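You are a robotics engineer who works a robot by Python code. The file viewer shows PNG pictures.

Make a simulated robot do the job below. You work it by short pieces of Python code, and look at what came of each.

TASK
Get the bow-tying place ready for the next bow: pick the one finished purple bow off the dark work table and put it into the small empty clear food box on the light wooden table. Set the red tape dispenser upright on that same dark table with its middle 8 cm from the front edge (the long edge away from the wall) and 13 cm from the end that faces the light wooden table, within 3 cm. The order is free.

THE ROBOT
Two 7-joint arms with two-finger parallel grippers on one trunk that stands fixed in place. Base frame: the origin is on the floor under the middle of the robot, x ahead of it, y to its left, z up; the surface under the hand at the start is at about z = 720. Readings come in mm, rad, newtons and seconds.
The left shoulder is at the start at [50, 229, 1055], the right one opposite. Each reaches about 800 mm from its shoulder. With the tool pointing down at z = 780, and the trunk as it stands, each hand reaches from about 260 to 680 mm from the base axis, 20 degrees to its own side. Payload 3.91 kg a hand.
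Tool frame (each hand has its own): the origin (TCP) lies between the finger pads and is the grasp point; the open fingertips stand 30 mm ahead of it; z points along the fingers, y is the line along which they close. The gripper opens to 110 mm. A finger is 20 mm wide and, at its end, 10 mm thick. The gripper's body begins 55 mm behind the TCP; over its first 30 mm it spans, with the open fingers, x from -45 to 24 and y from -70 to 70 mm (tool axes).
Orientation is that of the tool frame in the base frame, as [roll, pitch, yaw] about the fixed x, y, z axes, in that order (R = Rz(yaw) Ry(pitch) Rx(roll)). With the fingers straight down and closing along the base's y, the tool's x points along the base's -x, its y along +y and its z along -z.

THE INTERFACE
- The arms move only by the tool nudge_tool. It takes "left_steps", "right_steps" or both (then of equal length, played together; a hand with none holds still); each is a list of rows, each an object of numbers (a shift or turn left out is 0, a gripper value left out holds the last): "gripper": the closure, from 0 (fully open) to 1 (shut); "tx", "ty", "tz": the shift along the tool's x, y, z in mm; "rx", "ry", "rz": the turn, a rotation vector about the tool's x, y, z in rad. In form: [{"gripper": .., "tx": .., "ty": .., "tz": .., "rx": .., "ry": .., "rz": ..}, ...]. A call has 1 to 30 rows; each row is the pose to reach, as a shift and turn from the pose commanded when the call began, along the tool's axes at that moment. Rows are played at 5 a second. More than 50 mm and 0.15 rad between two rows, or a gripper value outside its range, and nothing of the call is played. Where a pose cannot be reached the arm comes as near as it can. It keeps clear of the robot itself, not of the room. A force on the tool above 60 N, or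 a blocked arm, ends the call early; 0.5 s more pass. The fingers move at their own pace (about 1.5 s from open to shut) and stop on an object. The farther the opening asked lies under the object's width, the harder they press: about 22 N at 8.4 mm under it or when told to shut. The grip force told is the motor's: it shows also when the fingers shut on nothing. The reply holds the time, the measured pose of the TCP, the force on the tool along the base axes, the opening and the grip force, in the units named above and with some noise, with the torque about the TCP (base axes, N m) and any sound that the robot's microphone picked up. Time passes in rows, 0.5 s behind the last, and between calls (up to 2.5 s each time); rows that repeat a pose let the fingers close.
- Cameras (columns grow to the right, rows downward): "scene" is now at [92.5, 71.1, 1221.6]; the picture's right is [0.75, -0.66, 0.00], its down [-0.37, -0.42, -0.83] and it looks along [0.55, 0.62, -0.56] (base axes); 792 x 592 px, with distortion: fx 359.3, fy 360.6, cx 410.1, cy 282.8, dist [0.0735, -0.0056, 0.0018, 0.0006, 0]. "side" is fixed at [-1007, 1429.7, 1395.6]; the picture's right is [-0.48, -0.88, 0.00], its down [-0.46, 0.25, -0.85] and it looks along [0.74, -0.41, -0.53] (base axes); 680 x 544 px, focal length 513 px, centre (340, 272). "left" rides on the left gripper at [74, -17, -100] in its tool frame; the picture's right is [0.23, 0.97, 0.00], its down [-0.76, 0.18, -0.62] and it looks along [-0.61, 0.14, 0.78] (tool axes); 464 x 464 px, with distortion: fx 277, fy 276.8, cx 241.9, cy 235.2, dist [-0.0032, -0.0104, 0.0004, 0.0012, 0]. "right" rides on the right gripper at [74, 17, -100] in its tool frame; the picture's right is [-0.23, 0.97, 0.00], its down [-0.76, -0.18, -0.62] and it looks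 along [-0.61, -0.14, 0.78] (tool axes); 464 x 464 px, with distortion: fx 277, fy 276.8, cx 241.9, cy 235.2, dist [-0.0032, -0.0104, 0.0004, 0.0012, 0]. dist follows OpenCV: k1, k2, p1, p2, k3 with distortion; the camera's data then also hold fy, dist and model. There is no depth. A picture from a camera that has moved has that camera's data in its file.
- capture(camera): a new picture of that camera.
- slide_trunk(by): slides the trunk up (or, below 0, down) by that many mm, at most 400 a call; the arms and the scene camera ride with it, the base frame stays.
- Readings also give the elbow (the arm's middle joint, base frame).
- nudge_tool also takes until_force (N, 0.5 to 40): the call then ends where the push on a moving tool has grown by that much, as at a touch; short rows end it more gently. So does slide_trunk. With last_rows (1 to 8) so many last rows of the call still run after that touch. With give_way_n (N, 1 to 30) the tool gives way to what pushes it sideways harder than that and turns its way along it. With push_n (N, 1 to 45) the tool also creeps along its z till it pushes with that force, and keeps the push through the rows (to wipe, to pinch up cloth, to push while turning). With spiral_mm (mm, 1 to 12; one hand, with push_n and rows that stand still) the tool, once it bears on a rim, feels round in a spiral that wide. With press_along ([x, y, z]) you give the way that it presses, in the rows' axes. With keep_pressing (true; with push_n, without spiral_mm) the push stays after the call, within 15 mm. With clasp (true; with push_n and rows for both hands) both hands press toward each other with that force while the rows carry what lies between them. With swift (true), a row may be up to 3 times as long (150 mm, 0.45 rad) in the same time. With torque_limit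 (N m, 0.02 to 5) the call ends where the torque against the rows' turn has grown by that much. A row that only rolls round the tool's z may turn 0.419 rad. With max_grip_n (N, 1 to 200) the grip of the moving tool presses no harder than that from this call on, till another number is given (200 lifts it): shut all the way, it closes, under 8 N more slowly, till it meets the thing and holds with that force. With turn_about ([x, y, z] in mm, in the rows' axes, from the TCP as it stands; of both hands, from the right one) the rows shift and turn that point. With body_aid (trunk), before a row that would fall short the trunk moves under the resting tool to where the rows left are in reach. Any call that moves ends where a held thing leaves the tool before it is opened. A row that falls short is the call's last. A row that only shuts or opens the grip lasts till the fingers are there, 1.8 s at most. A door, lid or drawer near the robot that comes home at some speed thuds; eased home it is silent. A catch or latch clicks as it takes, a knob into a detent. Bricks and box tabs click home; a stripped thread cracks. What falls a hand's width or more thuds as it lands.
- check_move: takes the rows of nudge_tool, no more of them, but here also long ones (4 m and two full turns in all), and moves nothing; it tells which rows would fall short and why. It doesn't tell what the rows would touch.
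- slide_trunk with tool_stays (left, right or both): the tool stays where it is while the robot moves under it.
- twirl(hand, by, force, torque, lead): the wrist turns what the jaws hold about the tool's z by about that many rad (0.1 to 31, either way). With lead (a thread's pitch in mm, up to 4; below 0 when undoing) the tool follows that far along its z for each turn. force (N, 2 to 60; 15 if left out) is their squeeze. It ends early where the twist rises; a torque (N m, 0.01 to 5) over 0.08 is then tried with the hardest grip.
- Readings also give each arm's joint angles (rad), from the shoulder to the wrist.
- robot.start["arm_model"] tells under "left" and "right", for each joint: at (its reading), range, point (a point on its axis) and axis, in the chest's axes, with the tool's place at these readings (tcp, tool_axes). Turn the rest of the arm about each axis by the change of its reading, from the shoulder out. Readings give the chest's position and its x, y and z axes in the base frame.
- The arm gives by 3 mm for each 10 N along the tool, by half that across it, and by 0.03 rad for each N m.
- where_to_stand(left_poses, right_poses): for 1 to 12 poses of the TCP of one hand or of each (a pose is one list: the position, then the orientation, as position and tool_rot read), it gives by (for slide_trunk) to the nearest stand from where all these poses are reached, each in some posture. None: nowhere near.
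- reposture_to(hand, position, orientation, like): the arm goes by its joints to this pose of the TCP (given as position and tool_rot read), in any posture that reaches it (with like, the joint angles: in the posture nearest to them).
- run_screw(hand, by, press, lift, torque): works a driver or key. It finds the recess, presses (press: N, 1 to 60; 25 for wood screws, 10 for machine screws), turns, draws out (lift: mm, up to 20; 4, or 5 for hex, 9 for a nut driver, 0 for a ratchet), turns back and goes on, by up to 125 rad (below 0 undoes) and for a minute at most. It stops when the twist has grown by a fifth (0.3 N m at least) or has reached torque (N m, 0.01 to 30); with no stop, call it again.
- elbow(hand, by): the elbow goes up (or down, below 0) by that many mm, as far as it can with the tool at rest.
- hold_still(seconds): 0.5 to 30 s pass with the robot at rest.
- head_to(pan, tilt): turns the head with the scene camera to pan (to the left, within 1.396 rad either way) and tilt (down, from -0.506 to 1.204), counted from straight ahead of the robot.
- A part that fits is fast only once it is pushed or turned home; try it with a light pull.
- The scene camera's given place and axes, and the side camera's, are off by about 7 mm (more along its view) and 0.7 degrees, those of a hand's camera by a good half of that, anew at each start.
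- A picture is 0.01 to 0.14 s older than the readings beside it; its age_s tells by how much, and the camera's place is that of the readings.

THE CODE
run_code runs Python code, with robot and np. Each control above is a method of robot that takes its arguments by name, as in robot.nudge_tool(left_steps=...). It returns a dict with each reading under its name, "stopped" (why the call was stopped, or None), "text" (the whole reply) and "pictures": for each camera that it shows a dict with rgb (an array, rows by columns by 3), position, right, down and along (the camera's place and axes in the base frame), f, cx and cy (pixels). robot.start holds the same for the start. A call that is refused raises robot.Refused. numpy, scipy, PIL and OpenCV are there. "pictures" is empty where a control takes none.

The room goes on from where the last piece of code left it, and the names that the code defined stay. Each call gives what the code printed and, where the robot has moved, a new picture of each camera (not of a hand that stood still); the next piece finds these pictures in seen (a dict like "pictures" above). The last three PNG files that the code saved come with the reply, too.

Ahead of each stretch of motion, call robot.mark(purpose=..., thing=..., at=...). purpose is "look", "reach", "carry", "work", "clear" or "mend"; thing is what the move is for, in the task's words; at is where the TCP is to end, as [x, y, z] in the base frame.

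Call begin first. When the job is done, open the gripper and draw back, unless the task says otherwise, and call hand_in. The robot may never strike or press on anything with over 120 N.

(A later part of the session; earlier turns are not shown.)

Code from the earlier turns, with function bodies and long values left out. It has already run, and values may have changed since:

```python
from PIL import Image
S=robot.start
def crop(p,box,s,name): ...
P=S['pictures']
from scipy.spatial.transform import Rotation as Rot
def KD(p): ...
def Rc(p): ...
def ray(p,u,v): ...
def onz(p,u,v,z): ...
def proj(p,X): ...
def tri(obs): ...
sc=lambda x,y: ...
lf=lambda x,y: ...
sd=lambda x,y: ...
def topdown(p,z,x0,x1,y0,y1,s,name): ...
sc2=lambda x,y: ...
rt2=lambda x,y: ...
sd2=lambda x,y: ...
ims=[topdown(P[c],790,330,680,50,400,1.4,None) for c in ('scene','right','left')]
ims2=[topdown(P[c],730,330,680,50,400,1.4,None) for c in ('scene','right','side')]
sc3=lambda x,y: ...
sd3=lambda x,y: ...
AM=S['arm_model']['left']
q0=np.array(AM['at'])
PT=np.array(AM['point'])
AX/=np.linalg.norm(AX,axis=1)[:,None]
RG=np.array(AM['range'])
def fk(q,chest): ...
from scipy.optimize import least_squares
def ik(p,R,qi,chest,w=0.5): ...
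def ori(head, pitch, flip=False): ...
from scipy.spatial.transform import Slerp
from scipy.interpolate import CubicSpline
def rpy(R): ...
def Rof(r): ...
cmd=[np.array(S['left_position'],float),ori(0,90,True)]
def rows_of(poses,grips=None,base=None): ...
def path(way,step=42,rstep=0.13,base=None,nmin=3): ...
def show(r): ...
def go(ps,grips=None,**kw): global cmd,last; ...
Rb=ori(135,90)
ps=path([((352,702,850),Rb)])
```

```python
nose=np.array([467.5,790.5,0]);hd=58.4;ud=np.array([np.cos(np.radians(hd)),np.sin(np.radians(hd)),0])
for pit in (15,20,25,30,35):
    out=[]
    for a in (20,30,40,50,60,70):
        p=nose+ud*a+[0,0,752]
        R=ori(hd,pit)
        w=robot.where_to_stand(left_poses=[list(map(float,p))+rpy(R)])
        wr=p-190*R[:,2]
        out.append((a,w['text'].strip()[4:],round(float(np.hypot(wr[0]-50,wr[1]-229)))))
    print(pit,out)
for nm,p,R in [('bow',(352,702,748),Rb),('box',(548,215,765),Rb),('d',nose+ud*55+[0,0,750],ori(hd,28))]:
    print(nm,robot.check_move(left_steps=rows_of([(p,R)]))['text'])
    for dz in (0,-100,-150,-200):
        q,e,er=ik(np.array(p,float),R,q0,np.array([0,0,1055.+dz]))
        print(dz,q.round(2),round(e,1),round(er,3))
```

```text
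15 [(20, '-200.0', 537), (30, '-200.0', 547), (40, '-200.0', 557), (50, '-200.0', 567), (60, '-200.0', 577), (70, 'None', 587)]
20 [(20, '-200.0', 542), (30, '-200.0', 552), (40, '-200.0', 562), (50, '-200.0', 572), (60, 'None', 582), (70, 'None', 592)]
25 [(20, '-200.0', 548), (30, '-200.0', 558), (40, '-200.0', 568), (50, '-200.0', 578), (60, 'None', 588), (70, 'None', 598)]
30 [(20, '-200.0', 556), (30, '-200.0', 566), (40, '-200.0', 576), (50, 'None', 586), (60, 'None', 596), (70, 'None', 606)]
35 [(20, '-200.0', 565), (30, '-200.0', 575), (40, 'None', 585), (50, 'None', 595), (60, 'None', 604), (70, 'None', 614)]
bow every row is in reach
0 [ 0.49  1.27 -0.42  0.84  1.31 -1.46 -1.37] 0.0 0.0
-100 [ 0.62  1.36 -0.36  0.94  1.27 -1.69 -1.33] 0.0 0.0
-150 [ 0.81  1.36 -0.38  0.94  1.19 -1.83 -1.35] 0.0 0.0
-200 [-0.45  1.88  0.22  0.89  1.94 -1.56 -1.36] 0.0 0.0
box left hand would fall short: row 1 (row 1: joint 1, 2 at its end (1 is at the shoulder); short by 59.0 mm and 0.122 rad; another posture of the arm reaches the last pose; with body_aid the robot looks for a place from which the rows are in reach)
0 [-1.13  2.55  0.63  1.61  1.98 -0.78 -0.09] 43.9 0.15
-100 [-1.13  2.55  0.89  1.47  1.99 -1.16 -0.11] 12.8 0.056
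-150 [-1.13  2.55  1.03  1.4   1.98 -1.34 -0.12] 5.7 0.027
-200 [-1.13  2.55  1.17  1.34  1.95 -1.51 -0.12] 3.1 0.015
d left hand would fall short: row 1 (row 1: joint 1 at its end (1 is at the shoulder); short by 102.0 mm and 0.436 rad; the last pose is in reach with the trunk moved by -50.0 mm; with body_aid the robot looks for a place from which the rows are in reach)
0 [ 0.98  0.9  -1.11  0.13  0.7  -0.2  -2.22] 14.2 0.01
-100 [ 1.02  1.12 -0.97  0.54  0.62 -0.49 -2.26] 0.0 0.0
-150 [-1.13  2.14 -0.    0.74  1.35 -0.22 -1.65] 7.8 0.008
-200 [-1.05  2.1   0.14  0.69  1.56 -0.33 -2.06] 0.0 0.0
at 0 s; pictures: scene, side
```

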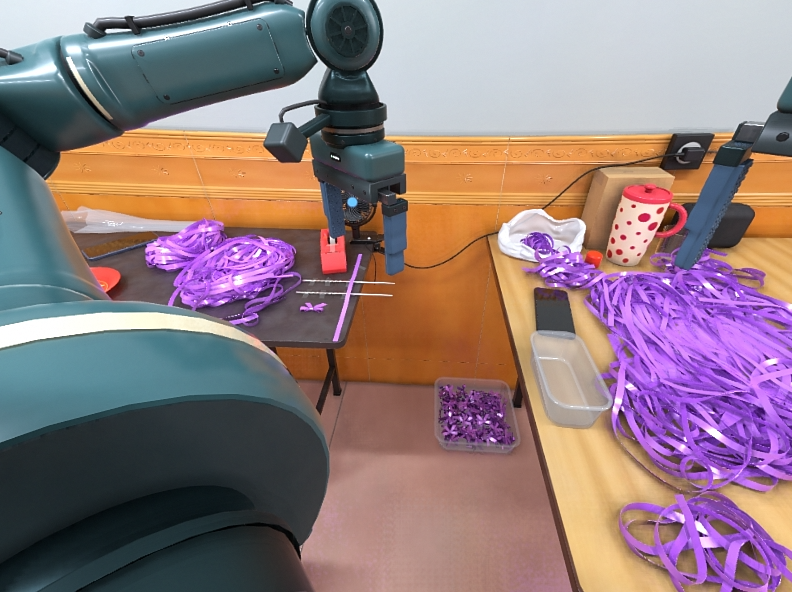

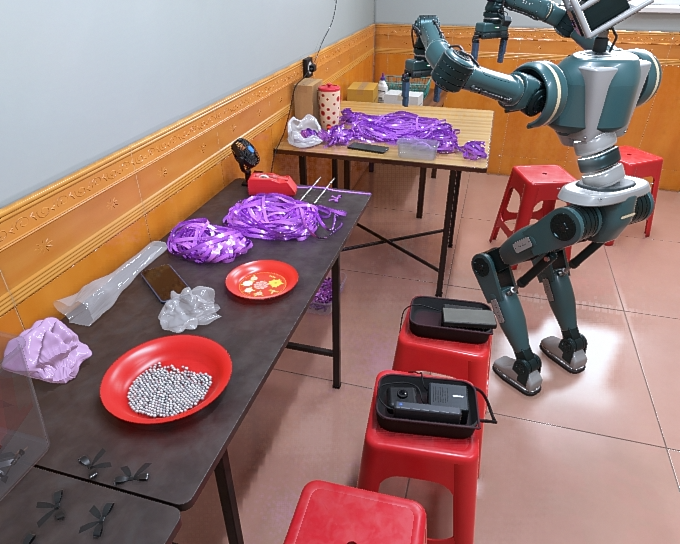

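```python
for hb,hx in ((135,135),(135,100),(135,48),(45,48)):
    seq=[((352,702,850),ori(hb,90)),((352,702,748),ori(hb,90)),((360,690,830),ori(hb,90)),((470,460,860),ori((hb+hx)/2,90)),((548,215,850),ori(hx,90)),((548,215,762),ori(hx,90)),((548,215,850),ori(hx,90)),((440,500,860),ori(58,65)),((440,746,810),ori(58,30))]
    print(hb,hx,robot.check_move(left_steps=rows_of(seq))['text'])
```

```text
135 135 every row is in reach
135 100 every row is in reach
135 48 every row is in reach
45 48 every row is in reach
at 0 s; pictures: scene, side
```

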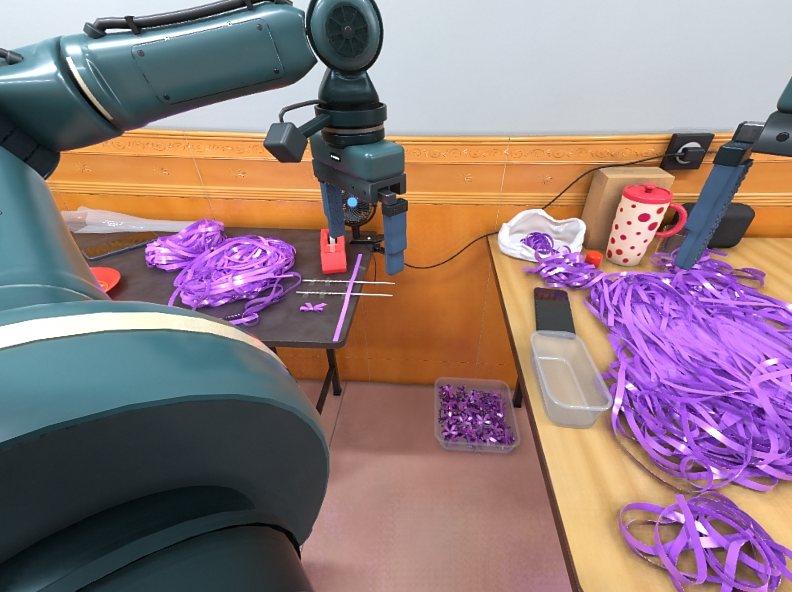

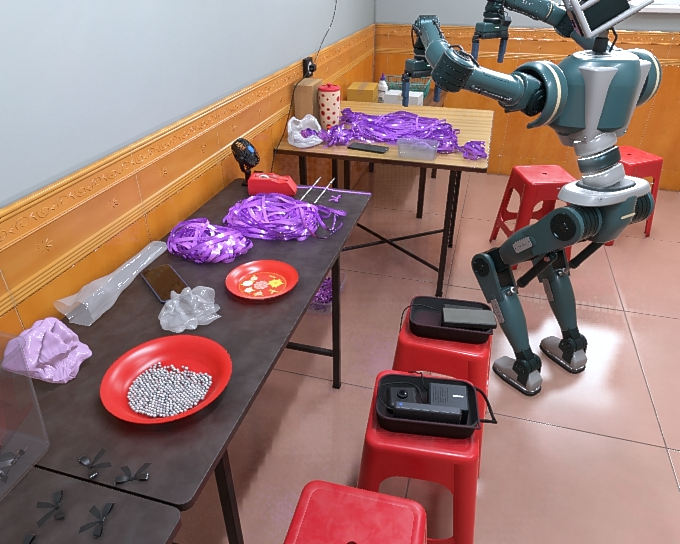

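```python
robot.mark(purpose="reach",thing="finished purple bow",at=[352,703,748])
ps=path([((345,630,915),ori(143,90)),((352,703,825),Rb)])
r=go(ps,np.linspace(0,0.45,len(ps)))
```

```text
t: 2.7
left_position: [354.0, 703.9, 823.9]
left_tool_rot: [3.14, 0.003, 2.355]
left_wrist_force: [-0.6, -0.2, -0.7]
left_torque: [-0.02, -0.01, 0.03]
left_grip_width: 60.6
left_grip_force: 0.0
left_joint angles: [0.56, 1.33, -0.314, 0.922, 1.255, -1.646, -1.342]
left_elbow: [107.6, 529.9, 993.2]
right_position: [413.5, 57.7, 1101.8]
right_tool_rot: [-3.141, 0.001, 3.141]
right_wrist_force: [0.1, 0.4, -0.2]
right_torque: [-0.01, -0.05, 0.02]
right_grip_width: 109.9
right_grip_force: 0.1
right_joint angles: [2.042, 0.014, -1.412, 1.241, -1.162, 1.861, -1.815]
right_elbow: [325.2, -215.5, 1197.9]
left joints allow a turn about the tool's z of: [1.571, -4.887]
trunk travel left (down, up): [-275.0, 228.0]
chest position: [-0.0, -1.6, 1054.8]
chest axes: [[1.0, 0.0, 0.0], [0.0, 1.0, 0.0001], [0.0, -0.0001, 1.0]]
head pan, tilt: [0.845, 0.599]
at 3 s; pictures: scene, left, side
```

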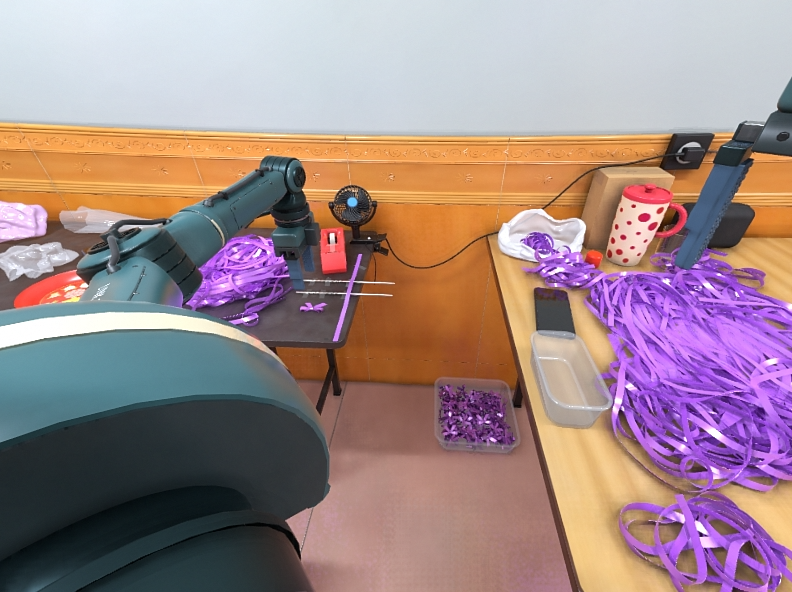

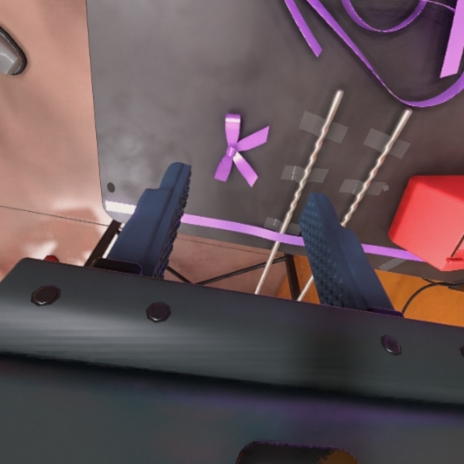

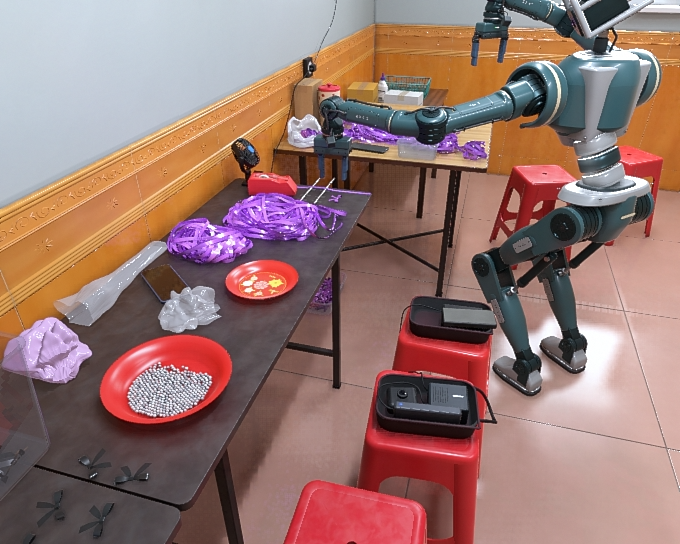

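```python
P1=dict(seen)
crop(P1['left'],(190,90,310,210),8,'a.png')
crop(P1['left'],(90,60,464,310),3,'b.png')
topdown(P1['left'],718,200,560,540,900,2.8,'c.png');
```

```text
at 3 s; pictures: a.png, b.png, c.png
```

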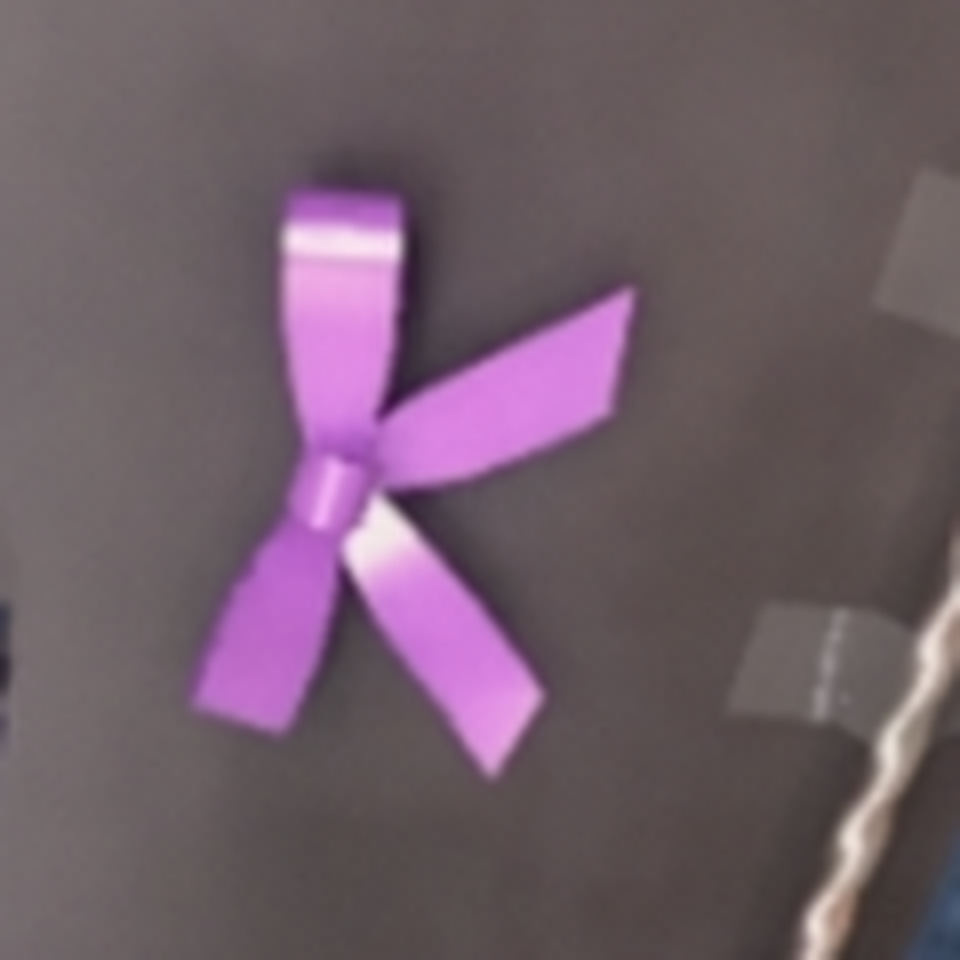

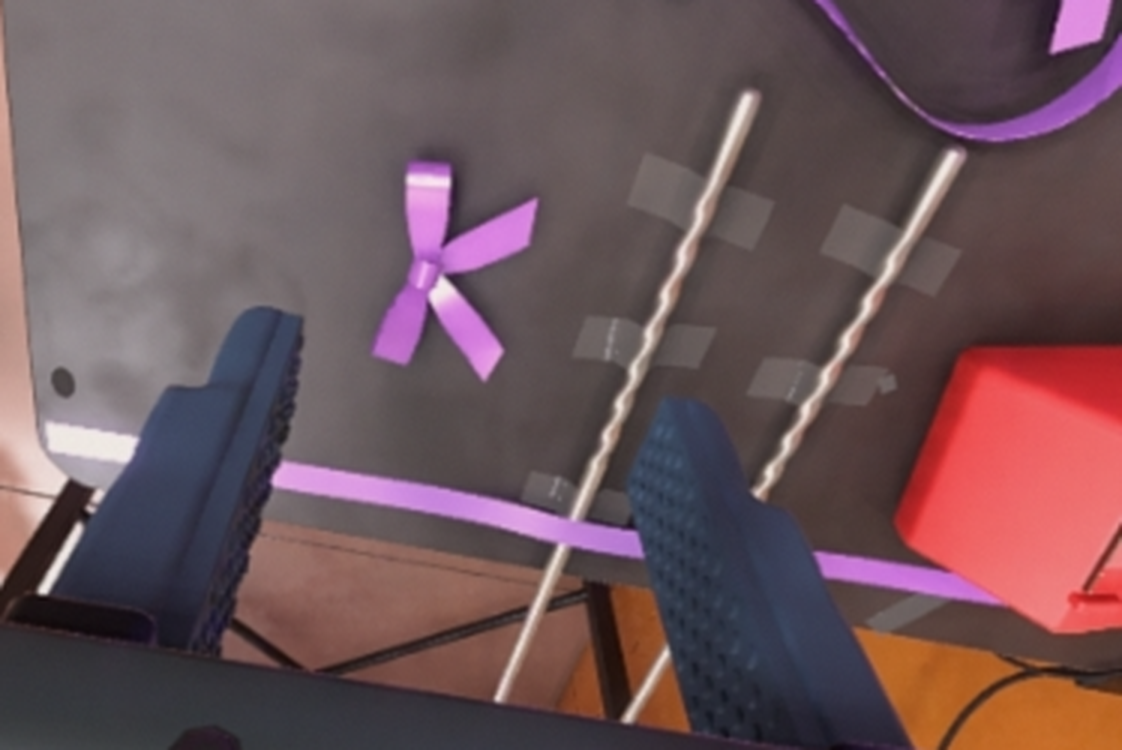

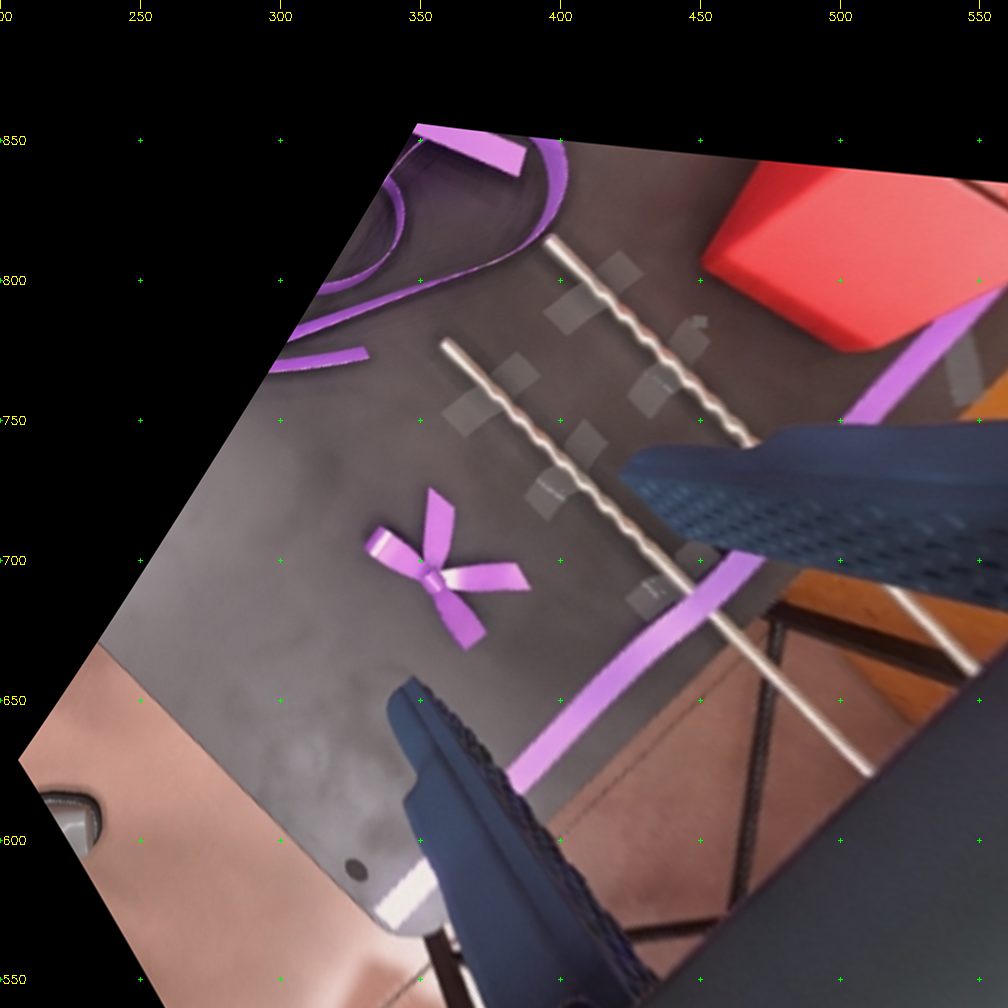

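```python
l1=lambda x,y:(P1['left'],190+x/8-.5,90+y/8-.5)
l1b=lambda x,y:(P1['left'],90+x/3-.5,60+y/3-.5)
for d in (P,P1):
    for k in d: d[k]['nm']=k
OB={
'knot':[sc(430,711),lf(556,308),l1(330,492),sd(678,392)],
'tailA':[lf(641,332),l1(635,288)],
'tailA2':[lf(603,351),l1(612,412)],
'tailB':[lf(471,404),l1(492,779),sc(526,687)],
'tailB2':[lf(507,399),l1(546,696)],
'spot':[lf(286,146),l1b(63,381)],
'ribend':[sc(572,907),lf(217,165),sd(855,370),l1b(47,437)],
'rod1':[sc(916,633),lf(90,668),sd(673,289)],
'rod2':[sc(930,561),lf(137,756),sd(604,286)],
'rod1in':[sc(336,611),l1b(751,91)],
'rod2in':[sc(374,542),l1b(958,149)],
'noseL':[sc3(245,785),sd3(775,465),lf(683,625),l1b(968,349)],
'noseR':[sc3(585,760),sd3(803,380),lf(512,720),l1b(903,543)],
'rearL':[sc3(225,198),sd3(120,285)],
'cutL':[sc3(222,540),sd3(660,312)],
'cutR':[sc3(558,515),sd3(695,222),l1b(1055,632)],
'fan':[sc(673,72),sd(255,148)],
'phoneL':[sc2(210,108),sd2(62,210)],
'tcorner':[(P['scene'],488,237),(P['side'],274.5,149.5)],
}
for k,o in OB.items():
    oo=[a for a in o if a[0]['nm']=='left']
    if len(oo)>1: print(k,tri(oo))
def corr(p,c):
    q=dict(p);R=Rc(p);q['position']=p['position']+R@c[:3];R2=R@Rot.from_rotvec(c[3:]).as_matrix()
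    q['right'],q['down'],q['along']=R2.T;return q
CN=['left','scene','side']
SG={'left':[2,2,3,.005,.005,.005],'scene':[4,4,6,.008,.008,.008],'side':[4,4,6,.008,.008,.008]}
def ba(OB,extra=None):
    names=list(OB);X0=np.array([tri(OB[k])[0] for k in names])
    def f(x):
        C=dict(zip(CN,x[:18].reshape(3,6)));X=x[18:].reshape(-1,3);res=[C[k]/SG[k] for k in CN];cache={}
        for k,Xk in zip(names,X):
            for p,u,v in OB[k]:
                if id(p) not in cache: cache[id(p)]=corr(p,C[p['nm']])
                res.append((proj(cache[id(p)],Xk)[0]-[u,v])/0.6)
        if extra: res.append(extra(C,dict(zip(names,X))))
        return np.concatenate(res)
    r=least_squares(f,np.r_[np.zeros(18),X0.ravel()],loss='soft_l1',x_scale='jac')
    return dict(zip(CN,r.x[:18].reshape(3,6))),dict(zip(names,r.x[18:].reshape(-1,3))),r
C,X,rr=ba(OB)
print({k:v.round(4) for k,v in C.items()},rr.cost)
for k in X: print(k,X[k].round(1))
# fingertip check
Rm=Rof(r);pm=np.array(r['left_position'])
for s in (-1,1):
    for xx in (-10,10):
        print(s,xx,(proj(P1['left'],pm+Rm@[xx,s*30.3,30])[0]).round(1),(proj(corr(P1['left'],C['left']),pm+Rm@[xx,s*30.3,30])[0]).round(1))
crop(P1['left'],(140,140,360,260),5,'a.png')
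crop(P1['scene'],(270,200,400,330),8,'b.png')
crop(P1['side'],(290,130,380,220),10,'c.png')
```

```text
knot (array([349.4, 695.3, 730.3]), [array([-0.3,  0.8]), array([-0.9, -1.5])])
tailA (array([349.7, 727.1, 728.4]), [array([-0.1,  0.2]), array([-0.2, -0.4])])
tailA2 (array([358.3, 720.2, 727.8]), [array([-0.1,  0.2]), array([-0.3, -0.4])])
tailB (array([385. , 691.8, 726.2]), [array([-0.1,  0.3]), array([-0.4, -0.5])])
tailB2 (array([379.9, 701.1, 727.1]), [array([-0. ,  0.1]), array([-0.1, -0.1])])
spot (array([325.1, 594.1, 723.7]), [array([-0.2,  0.4]), array([-0.5, -0.6])])
ribend (array([334.7, 576.9, 724.6]), [array([-0.2,  0.6]), array([-0.6, -0.8])])
noseL (array([435.7, 800.9, 740.5]), [array([-0.1, -1.4]), array([2.4, 2.4])])
noseR (array([491.1, 772.1, 738.1]), [array([-0.1, -0.5]), array([0.8, 0.7])])
{'left': array([-1.0251, -0.5893,  0.2   ,  0.0028, -0.0063, -0.004 ]), 'scene': array([-1.9353e+00, -1.7051e+00,  6.6298e+00,  2.8000e-03, -1.5000e-03,
       -1.7000e-03]), 'side': array([ 1.8480e-01, -1.1042e+00, -2.8836e+00,  2.3000e-03,  1.2000e-03,
        6.4000e-03])} 14.642818432874655
knot [349.6 692.7 725.7]
tailA [349.6 725.  722.2]
tailA2 [358.3 717.9 721.9]
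tailB [385.4 688.9 720.8]
tailB2 [380.1 698.4 721.6]
spot [324.1 590.  720.7]
ribend [333.9 572.8 721.8]
rod1 [512.4 612.2 725.1]
rod2 [549.9 649.1 722.9]
rod1in [353.1 775.1 724.7]
rod2in [388.8 810.6 724.7]
noseL [436.3 800.  732.6]
noseR [492.3 770.5 732. ]
rearL [516.  929.3 778.1]
cutL [452.  821.  771.1]
cutR [503.  791.3 770.7]
fan [596.2 883.3 850. ]
phoneL [778.  407.2 732.1]
tcorner [934.4 664.5 713.9]
-1 -10 [185.8 198.2] [189.5 199.9]
-1 10 [190.  164.7] [194.  166.5]
1 -10 [290.9 218.9] [294.6 220.9]
1 10 [303.5 189. ] [307.5 191.1]
at 3 s; pictures: a.png, b.png, c.png
```

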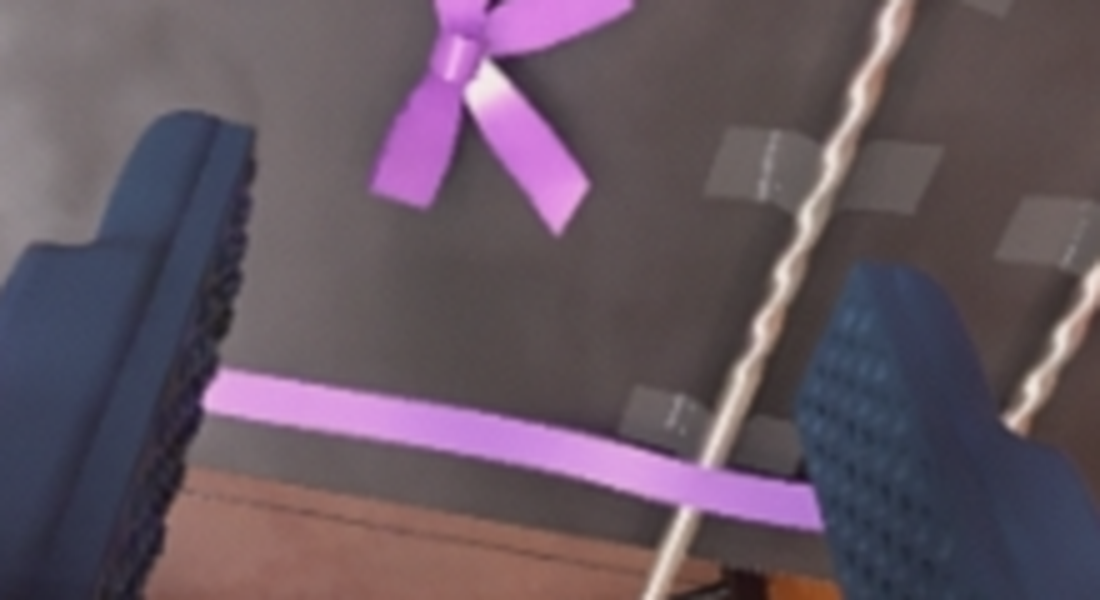

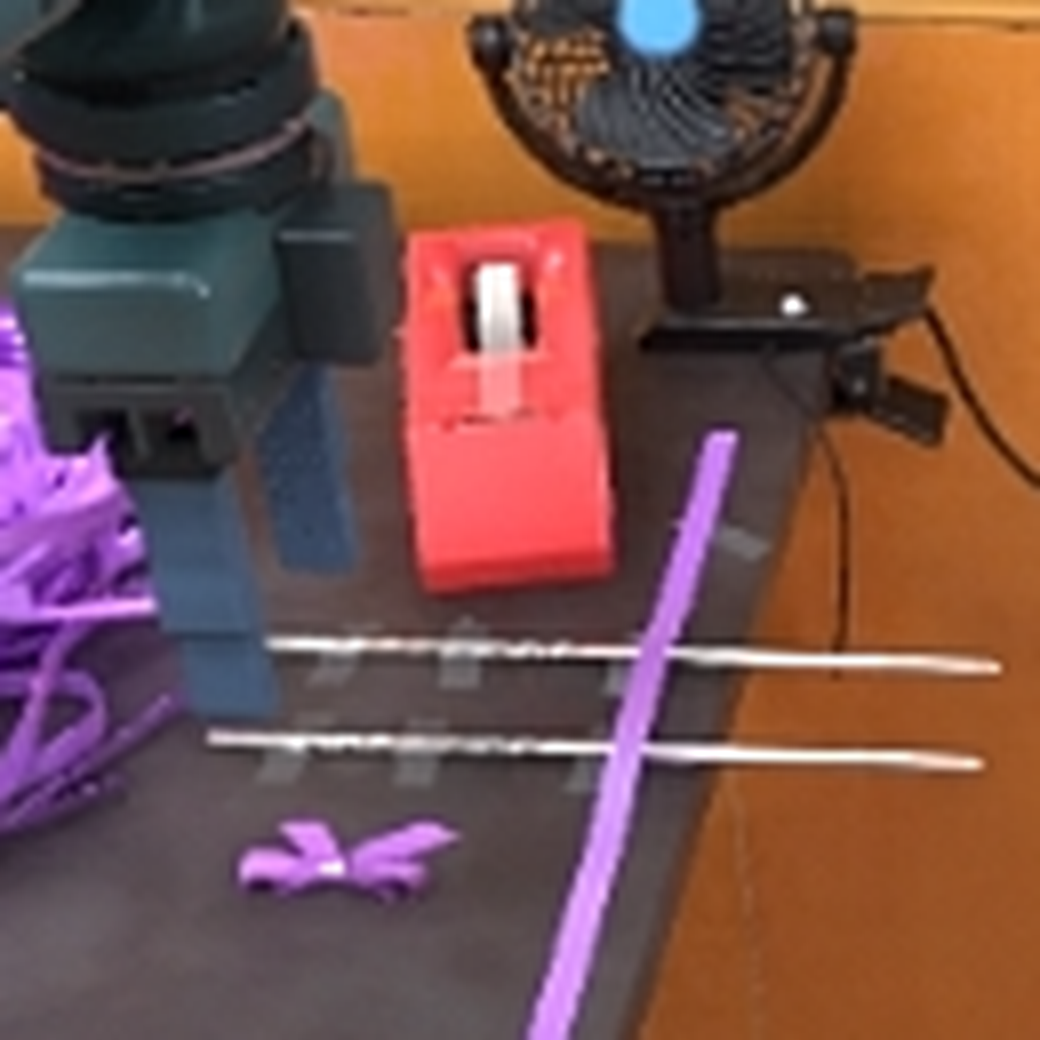

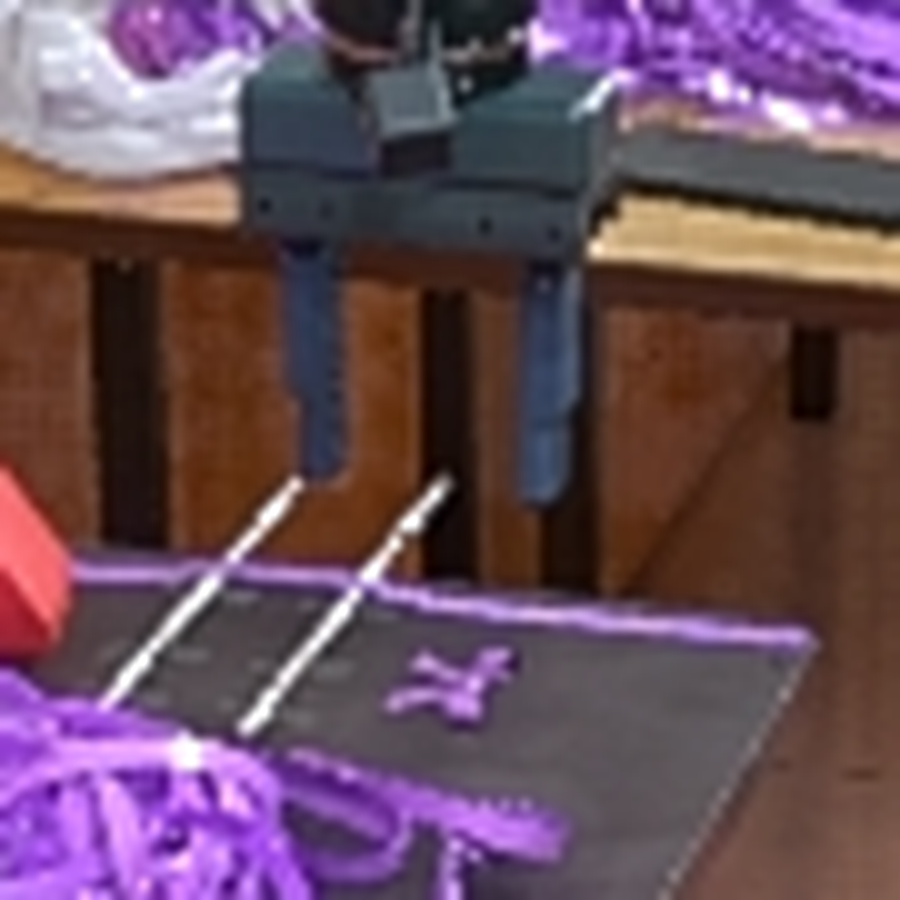

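```python
Rb=ori(133,90)
g=np.array([349.6,692.7,0])+3*np.array([.707,.707,0])-[1.7,0.8,0]
robot.mark(purpose="reach",thing="finished purple bow",at=[float(g[0]),float(g[1]),752])
ps=path([(g+[0,0,762],Rb)],step=25)
r=go(ps,np.linspace(.45,.5,len(ps)))
ps=[(g+[0,0,z],Rb) for z in (758,755,752.7)]
r=go(ps,until_force=3)
```

```text
t: 4.4
left_position: [350.0, 696.8, 760.5]
left_tool_rot: [3.141, 0.002, 2.324]
left_wrist_force: [-0.3, -0.3, -0.2]
left_torque: [0.01, -0.01, -0.01]
left_grip_width: 54.7
left_grip_force: 0.0
left_joint angles: [0.407, 1.285, -0.307, 0.916, 1.295, -1.499, -1.361]
left_elbow: [103.4, 525.3, 978.2]
right_position: [413.5, 57.8, 1101.7]
right_tool_rot: [-3.141, 0.001, 3.141]
right_wrist_force: [-0.4, 0.5, -0.2]
right_torque: [-0.01, 0.02, -0.02]
right_grip_width: 109.9
right_grip_force: 0.2
right_joint angles: [2.042, 0.014, -1.412, 1.241, -1.162, 1.861, -1.815]
right_elbow: [325.2, -215.5, 1197.9]
left joints allow a turn about the tool's z of: [1.571, -4.363]
trunk travel left (down, up): [-275.0, 228.0]
chest position: [-0.0, -1.6, 1054.8]
chest axes: [[1.0, 0.0, 0.0], [0.0, 1.0, 0.0], [0.0, 0.0, 1.0]]
head pan, tilt: [0.845, 0.599]
t: 5.3
left_position: [351.1, 696.5, 752.2]
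left_tool_rot: [-3.14, 0.002, 2.324]
left_wrist_force: [1.1, 0.7, 0.1]
left_torque: [0.01, 0.01, 0.0]
left_grip_width: 54.7
left_grip_force: 0.1
left_joint angles: [0.407, 1.271, -0.311, 0.902, 1.288, -1.487, -1.367]
left_elbow: [105.0, 520.6, 975.7]
right_position: [413.5, 57.8, 1101.7]
right_tool_rot: [-3.141, 0.001, 3.141]
right_wrist_force: [-0.1, 0.8, 0.2]
right_torque: [0.01, -0.03, 0.02]
right_grip_width: 109.9
right_grip_force: 0.0
right_joint angles: [2.042, 0.014, -1.412, 1.241, -1.162, 1.861, -1.815]
right_elbow: [325.2, -215.5, 1197.9]
left joints allow a turn about the tool's z of: [1.571, -4.538]
trunk travel left (down, up): [-275.0, 228.0]
chest position: [-0.0, -1.5, 1054.8]
chest axes: [[1.0, 0.0, 0.0], [0.0, 1.0, -0.0001], [0.0, 0.0001, 1.0]]
head pan, tilt: [0.845, 0.599]
at 5 s; pictures: scene, left, side
```

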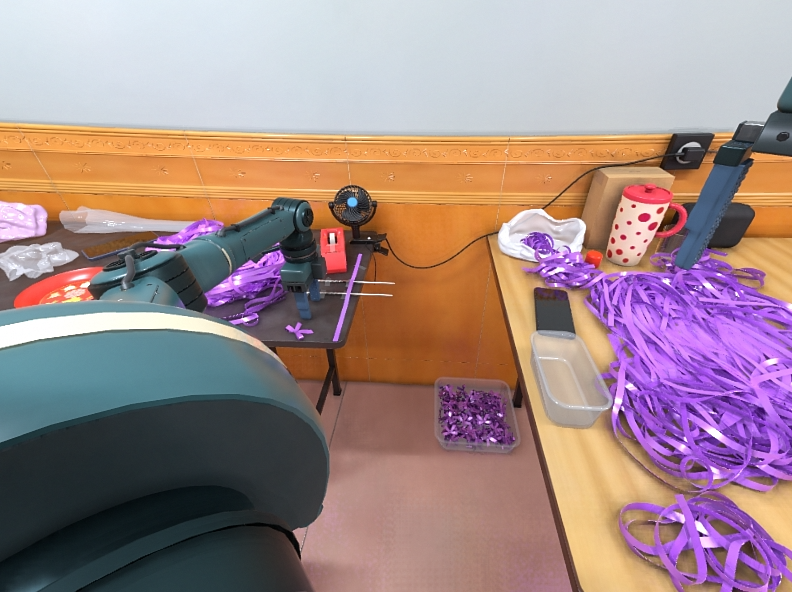

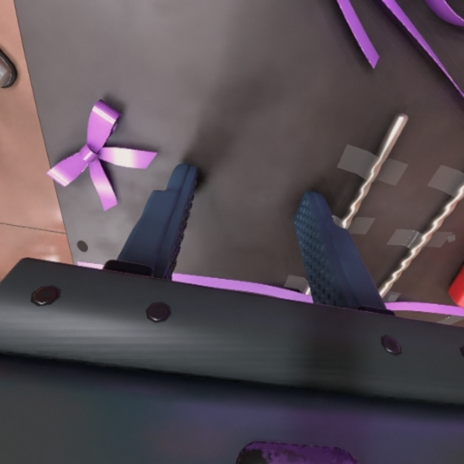

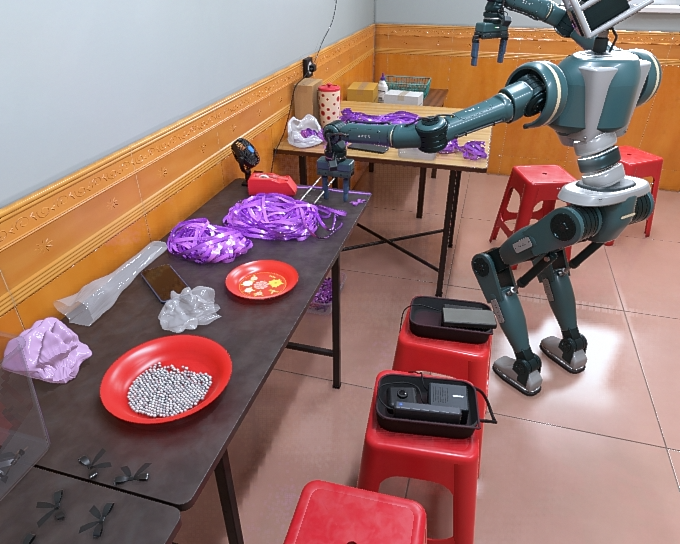

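```python
P2=dict(seen)
for k in P2: P2[k]['nm']=k
c1=robot.capture(camera='left');print(c1['text'])
c2=robot.capture(camera='scene')
c3=robot.capture(camera='left');print(c3['text'])
A=c3['pictures']['left']
ims=[Image.fromarray(p['rgb']).crop((20,80,220,240)).resize((800,640),Image.LANCZOS) for p in (P2['left'],A)]
Image.fromarray(np.hstack([np.array(i) for i in ims])).save('a.png')
crop(c2['pictures']['scene'],(260,180,400,360),6,'b.png')
topdown(corr(A,C['left']),722,240,440,560,780,4.5,'c.png');
```

```text
taken
taken
at 5 s; pictures: a.png, b.png, c.png
```

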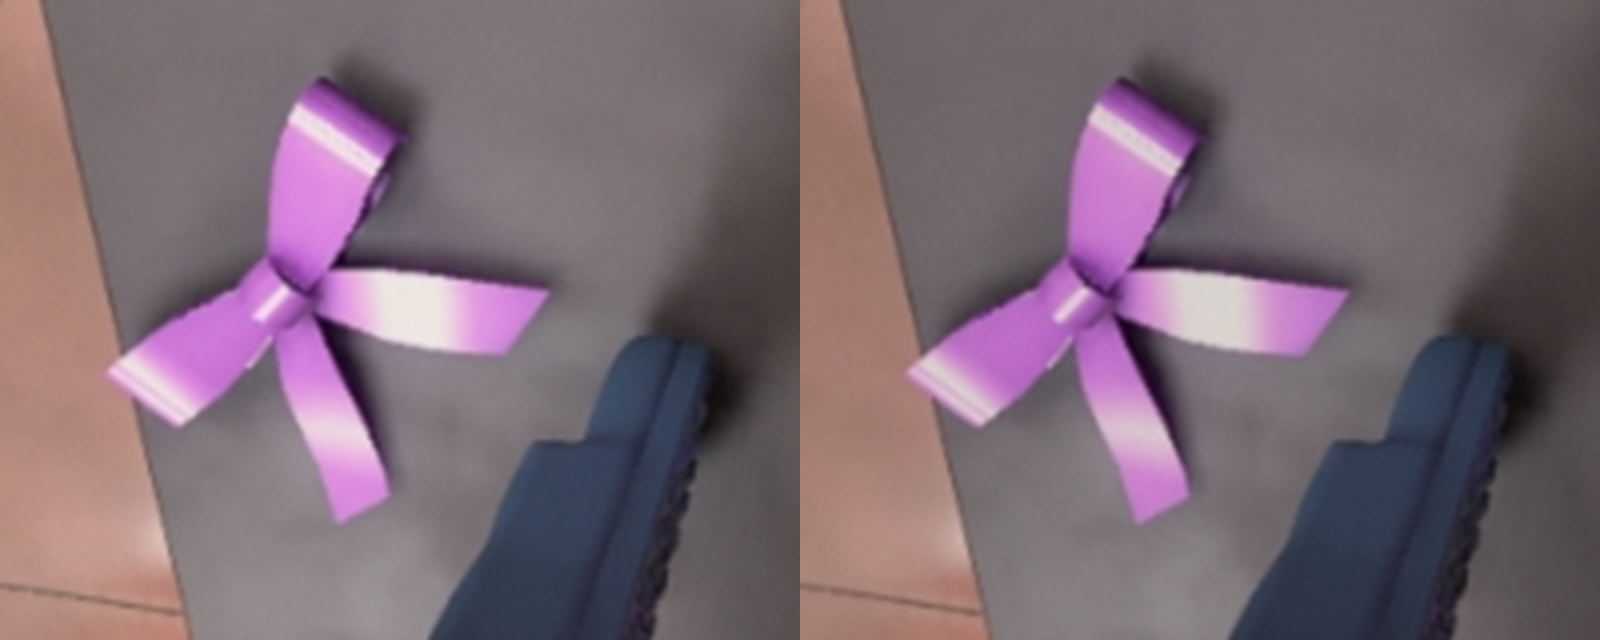

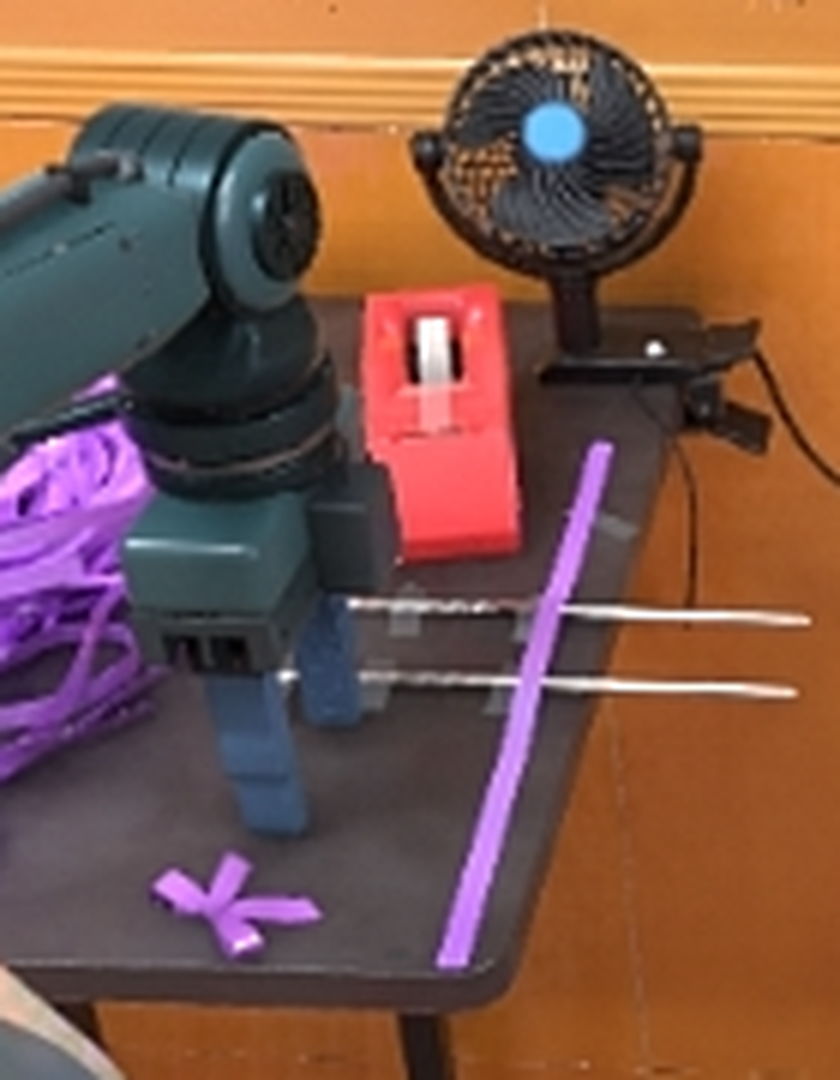

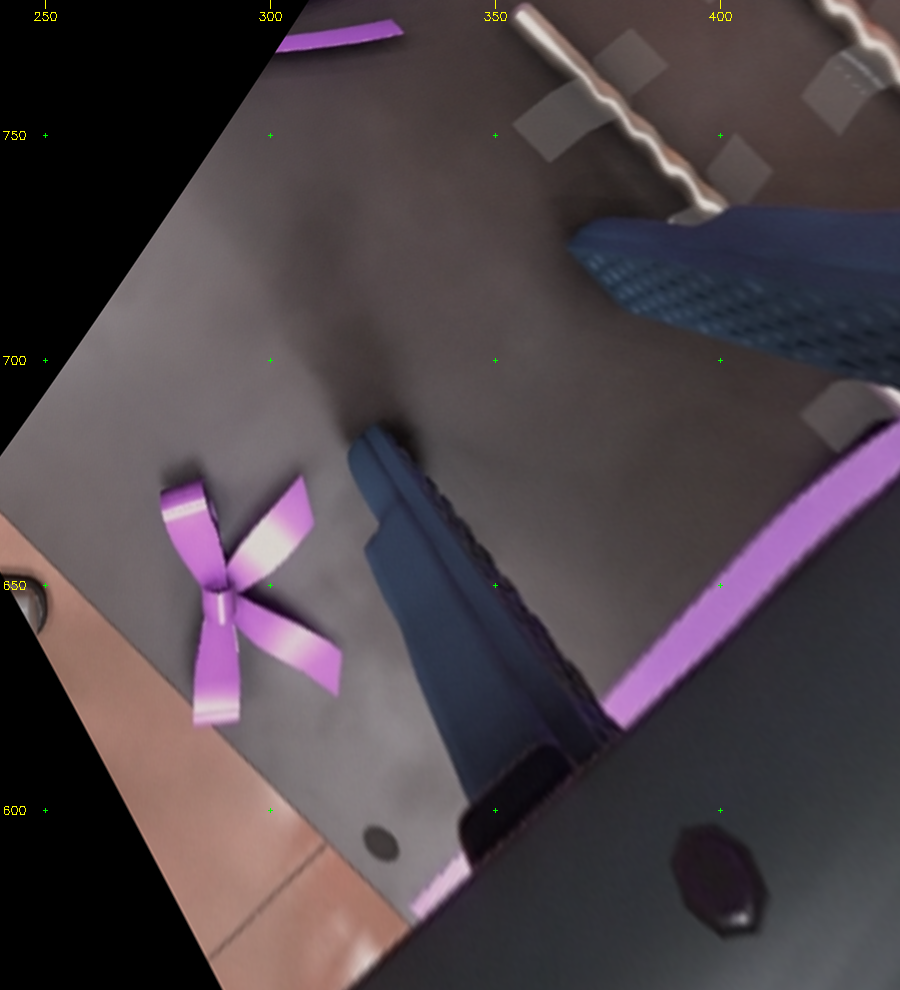

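```python
Al=corr(A,C['left']);As=corr(c2['pictures']['scene'],C['scene'])
la=lambda x,y:(Al,20+x/4-.5,80+y/4-.5)
sa=lambda x,y:(As,260+x/6-.5,180+y/6-.5)
print('knot',tri([la(278,303),sa(214,908)]),onz(*la(278,303),726))
print('loop1',onz(*la(340,135),729),'loop2',onz(*la(148,398),729))
print('tails',onz(*la(549,290),721.5),onz(*la(503,355),721.5),onz(*la(389,494),721.5),onz(*la(338,523),721.5))
print('tailB tri',tri([la(338,523),sa(322,917)]))
print('spot',onz(Al,82.5,246,720.7))
kn=onz(*la(278,303),726)
R2=ori(96,90)
g2=np.array([kn[0],kn[1],0])+3*np.array([np.cos(np.radians(6)),np.sin(np.radians(6)),0])-[1.0,1.5,0]
way=[(cmd[0]+[-3,-3,24],ori(130,90)),((cmd[0]+g2)/2*[1,1,0]+[0,0,786],ori(114,90)),(g2+[2,2,778],ori(98,90)),(g2+[0,0,764],R2)]
ps=path(way,step=20,rstep=0.11)
for p,R in ps: print(p.round(1),np.degrees(rpy(R)[2]).round(1))
print(robot.check_move(left_steps=rows_of(ps+[(g2+[0,0,752],R2),(g2+[0,0,830],R2),((548,215,850),ori(70,90)),((548,215,762),ori(60,90))]))['text'])
```

```text
knot (array([288.8, 647.8, 724.8]), [array([-0.7, -1. ]), array([ 0.2, -0.1])]) [289.31359179 648.43369061 726.        ]
loop1 [281.04666716 671.56404728 729.        ] loop2 [288.05706496 626.89045839 729.        ]
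tails [306.80870662 674.29210473 721.5       ] [309.74290941 663.37460014 721.5       ] [315.64783833 635.02962297 721.5       ] [314.87756875 625.20279729 721.5       ]
tailB tri (array([315. , 624.3, 720.4]), [array([-0.1, -0.1]), array([ 0., -0.])])
spot [325.20875738 591.27632962 720.7       ]
[349.6 693.5 760.2] 132.2
[348.  691.8 773.3] 130.5
[342.9 687.7 782.9] 126.1
[334.5 681.2 785.8] 120.8
[324.  673.2 785.9] 115.6
[312.8 664.6 786.8] 110.3
[302.5 656.7 787. ] 105.1
[294.9 650.6 781.8] 99.8
[292.  648.  771.1] 96.9
[291.3 647.2 764. ] 96.0
every row is in reach
at 5 s; pictures: scene, side
```

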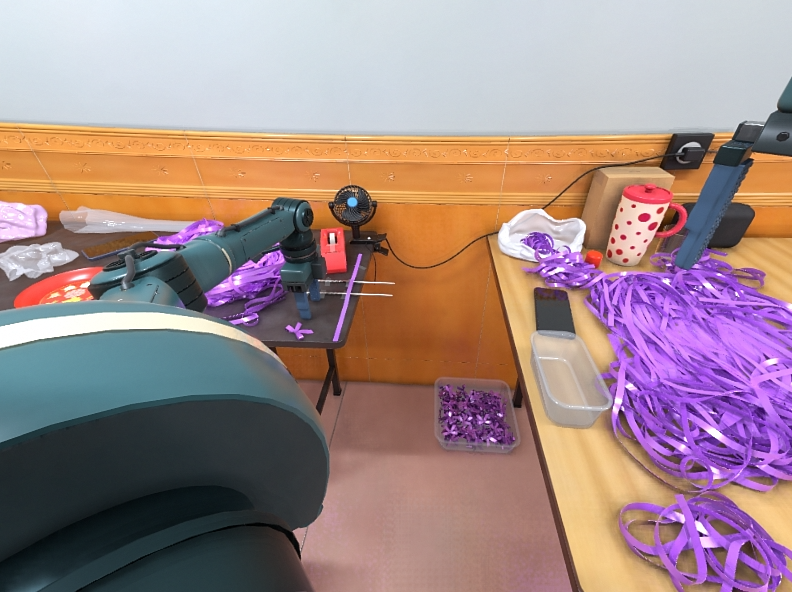

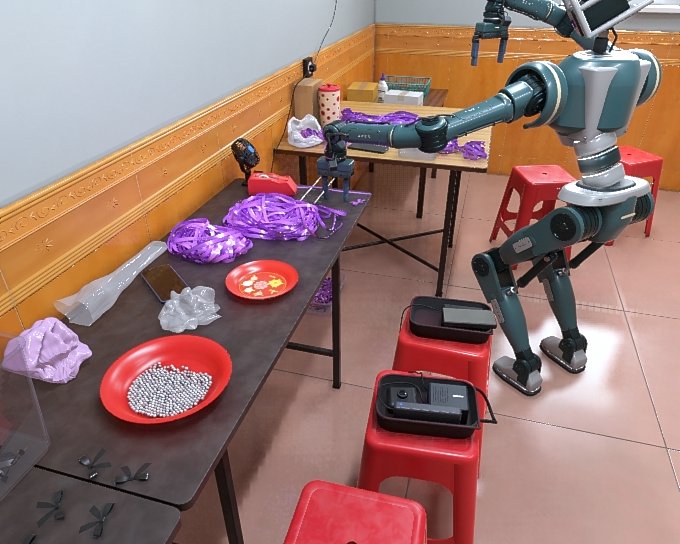

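```python
g2=g2+[2,0.2,0]
way=[(cmd[0]+[-3,-3,24],ori(130,90)),((cmd[0]+g2)/2*[1,1,0]+[0,0,786],ori(114,90)),(g2+[2,2,780],ori(98,90)),(g2+[0,0,767],R2)]
robot.mark(purpose="mend",thing="finished purple bow",at=[float(g2[0]),float(g2[1]),752])
r=go(path(way,step=20,rstep=0.11))
r=go([(g2+[0,0,z],R2) for z in (762,757,754,752.5)],until_force=3)
```

```text
t: 7.6
left_position: [294.1, 647.6, 767.1]
left_tool_rot: [-3.14, 0.003, 1.671]
left_wrist_force: [-0.1, -0.2, -1.2]
left_torque: [0.01, 0.01, -0.01]
left_grip_width: 54.7
left_grip_force: 0.1
left_joint angles: [0.031, 1.792, -0.679, 1.382, 1.97, -1.007, -1.859]
left_elbow: [64.9, 535.3, 1111.2]
right_position: [413.5, 57.8, 1101.7]
right_tool_rot: [-3.141, 0.001, 3.141]
right_wrist_force: [-0.1, 0.1, 0.6]
right_torque: [-0.03, 0.02, 0.03]
right_grip_width: 109.9
right_grip_force: 0.0
right_joint angles: [2.04, 0.014, -1.412, 1.241, -1.162, 1.861, -1.815]
right_elbow: [325.2, -215.5, 1197.9]
left joints allow a turn about the tool's z of: [1.047, -5.236]
trunk travel left (down, up): [-275.0, 228.0]
chest position: [-0.0, -1.6, 1054.9]
chest axes: [[1.0, 0.0, 0.0], [0.0, 1.0, 0.0], [0.0, 0.0, 1.0]]
head pan, tilt: [0.845, 0.599]
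t: 8.9
left_position: [293.1, 647.8, 752.7]
left_tool_rot: [-3.141, 0.005, 1.674]
left_wrist_force: [-0.9, 0.4, 0.3]
left_torque: [-0.02, 0.0, 0.02]
left_grip_width: 54.7
left_grip_force: 0.0
left_joint angles: [0.023, 1.759, -0.681, 1.37, 1.946, -0.99, -1.852]
left_elbow: [63.1, 535.6, 1100.3]
right_position: [413.5, 57.8, 1101.7]
right_tool_rot: [-3.141, 0.001, 3.141]
right_wrist_force: [-0.8, -0.3, 0.0]
right_torque: [-0.05, 0.03, 0.0]
right_grip_width: 109.9
right_grip_force: 0.0
right_joint angles: [2.04, 0.014, -1.412, 1.241, -1.162, 1.861, -1.815]
right_elbow: [325.2, -215.5, 1197.9]
left joints allow a turn about the tool's z of: [1.047, -5.236]
trunk travel left (down, up): [-275.0, 228.0]
chest position: [-0.0, -1.6, 1054.9]
chest axes: [[1.0, 0.0, 0.0], [0.0, 1.0, 0.0], [0.0, 0.0, 1.0]]
head pan, tilt: [0.845, 0.599]
at 9 s; pictures: scene, left, side
```

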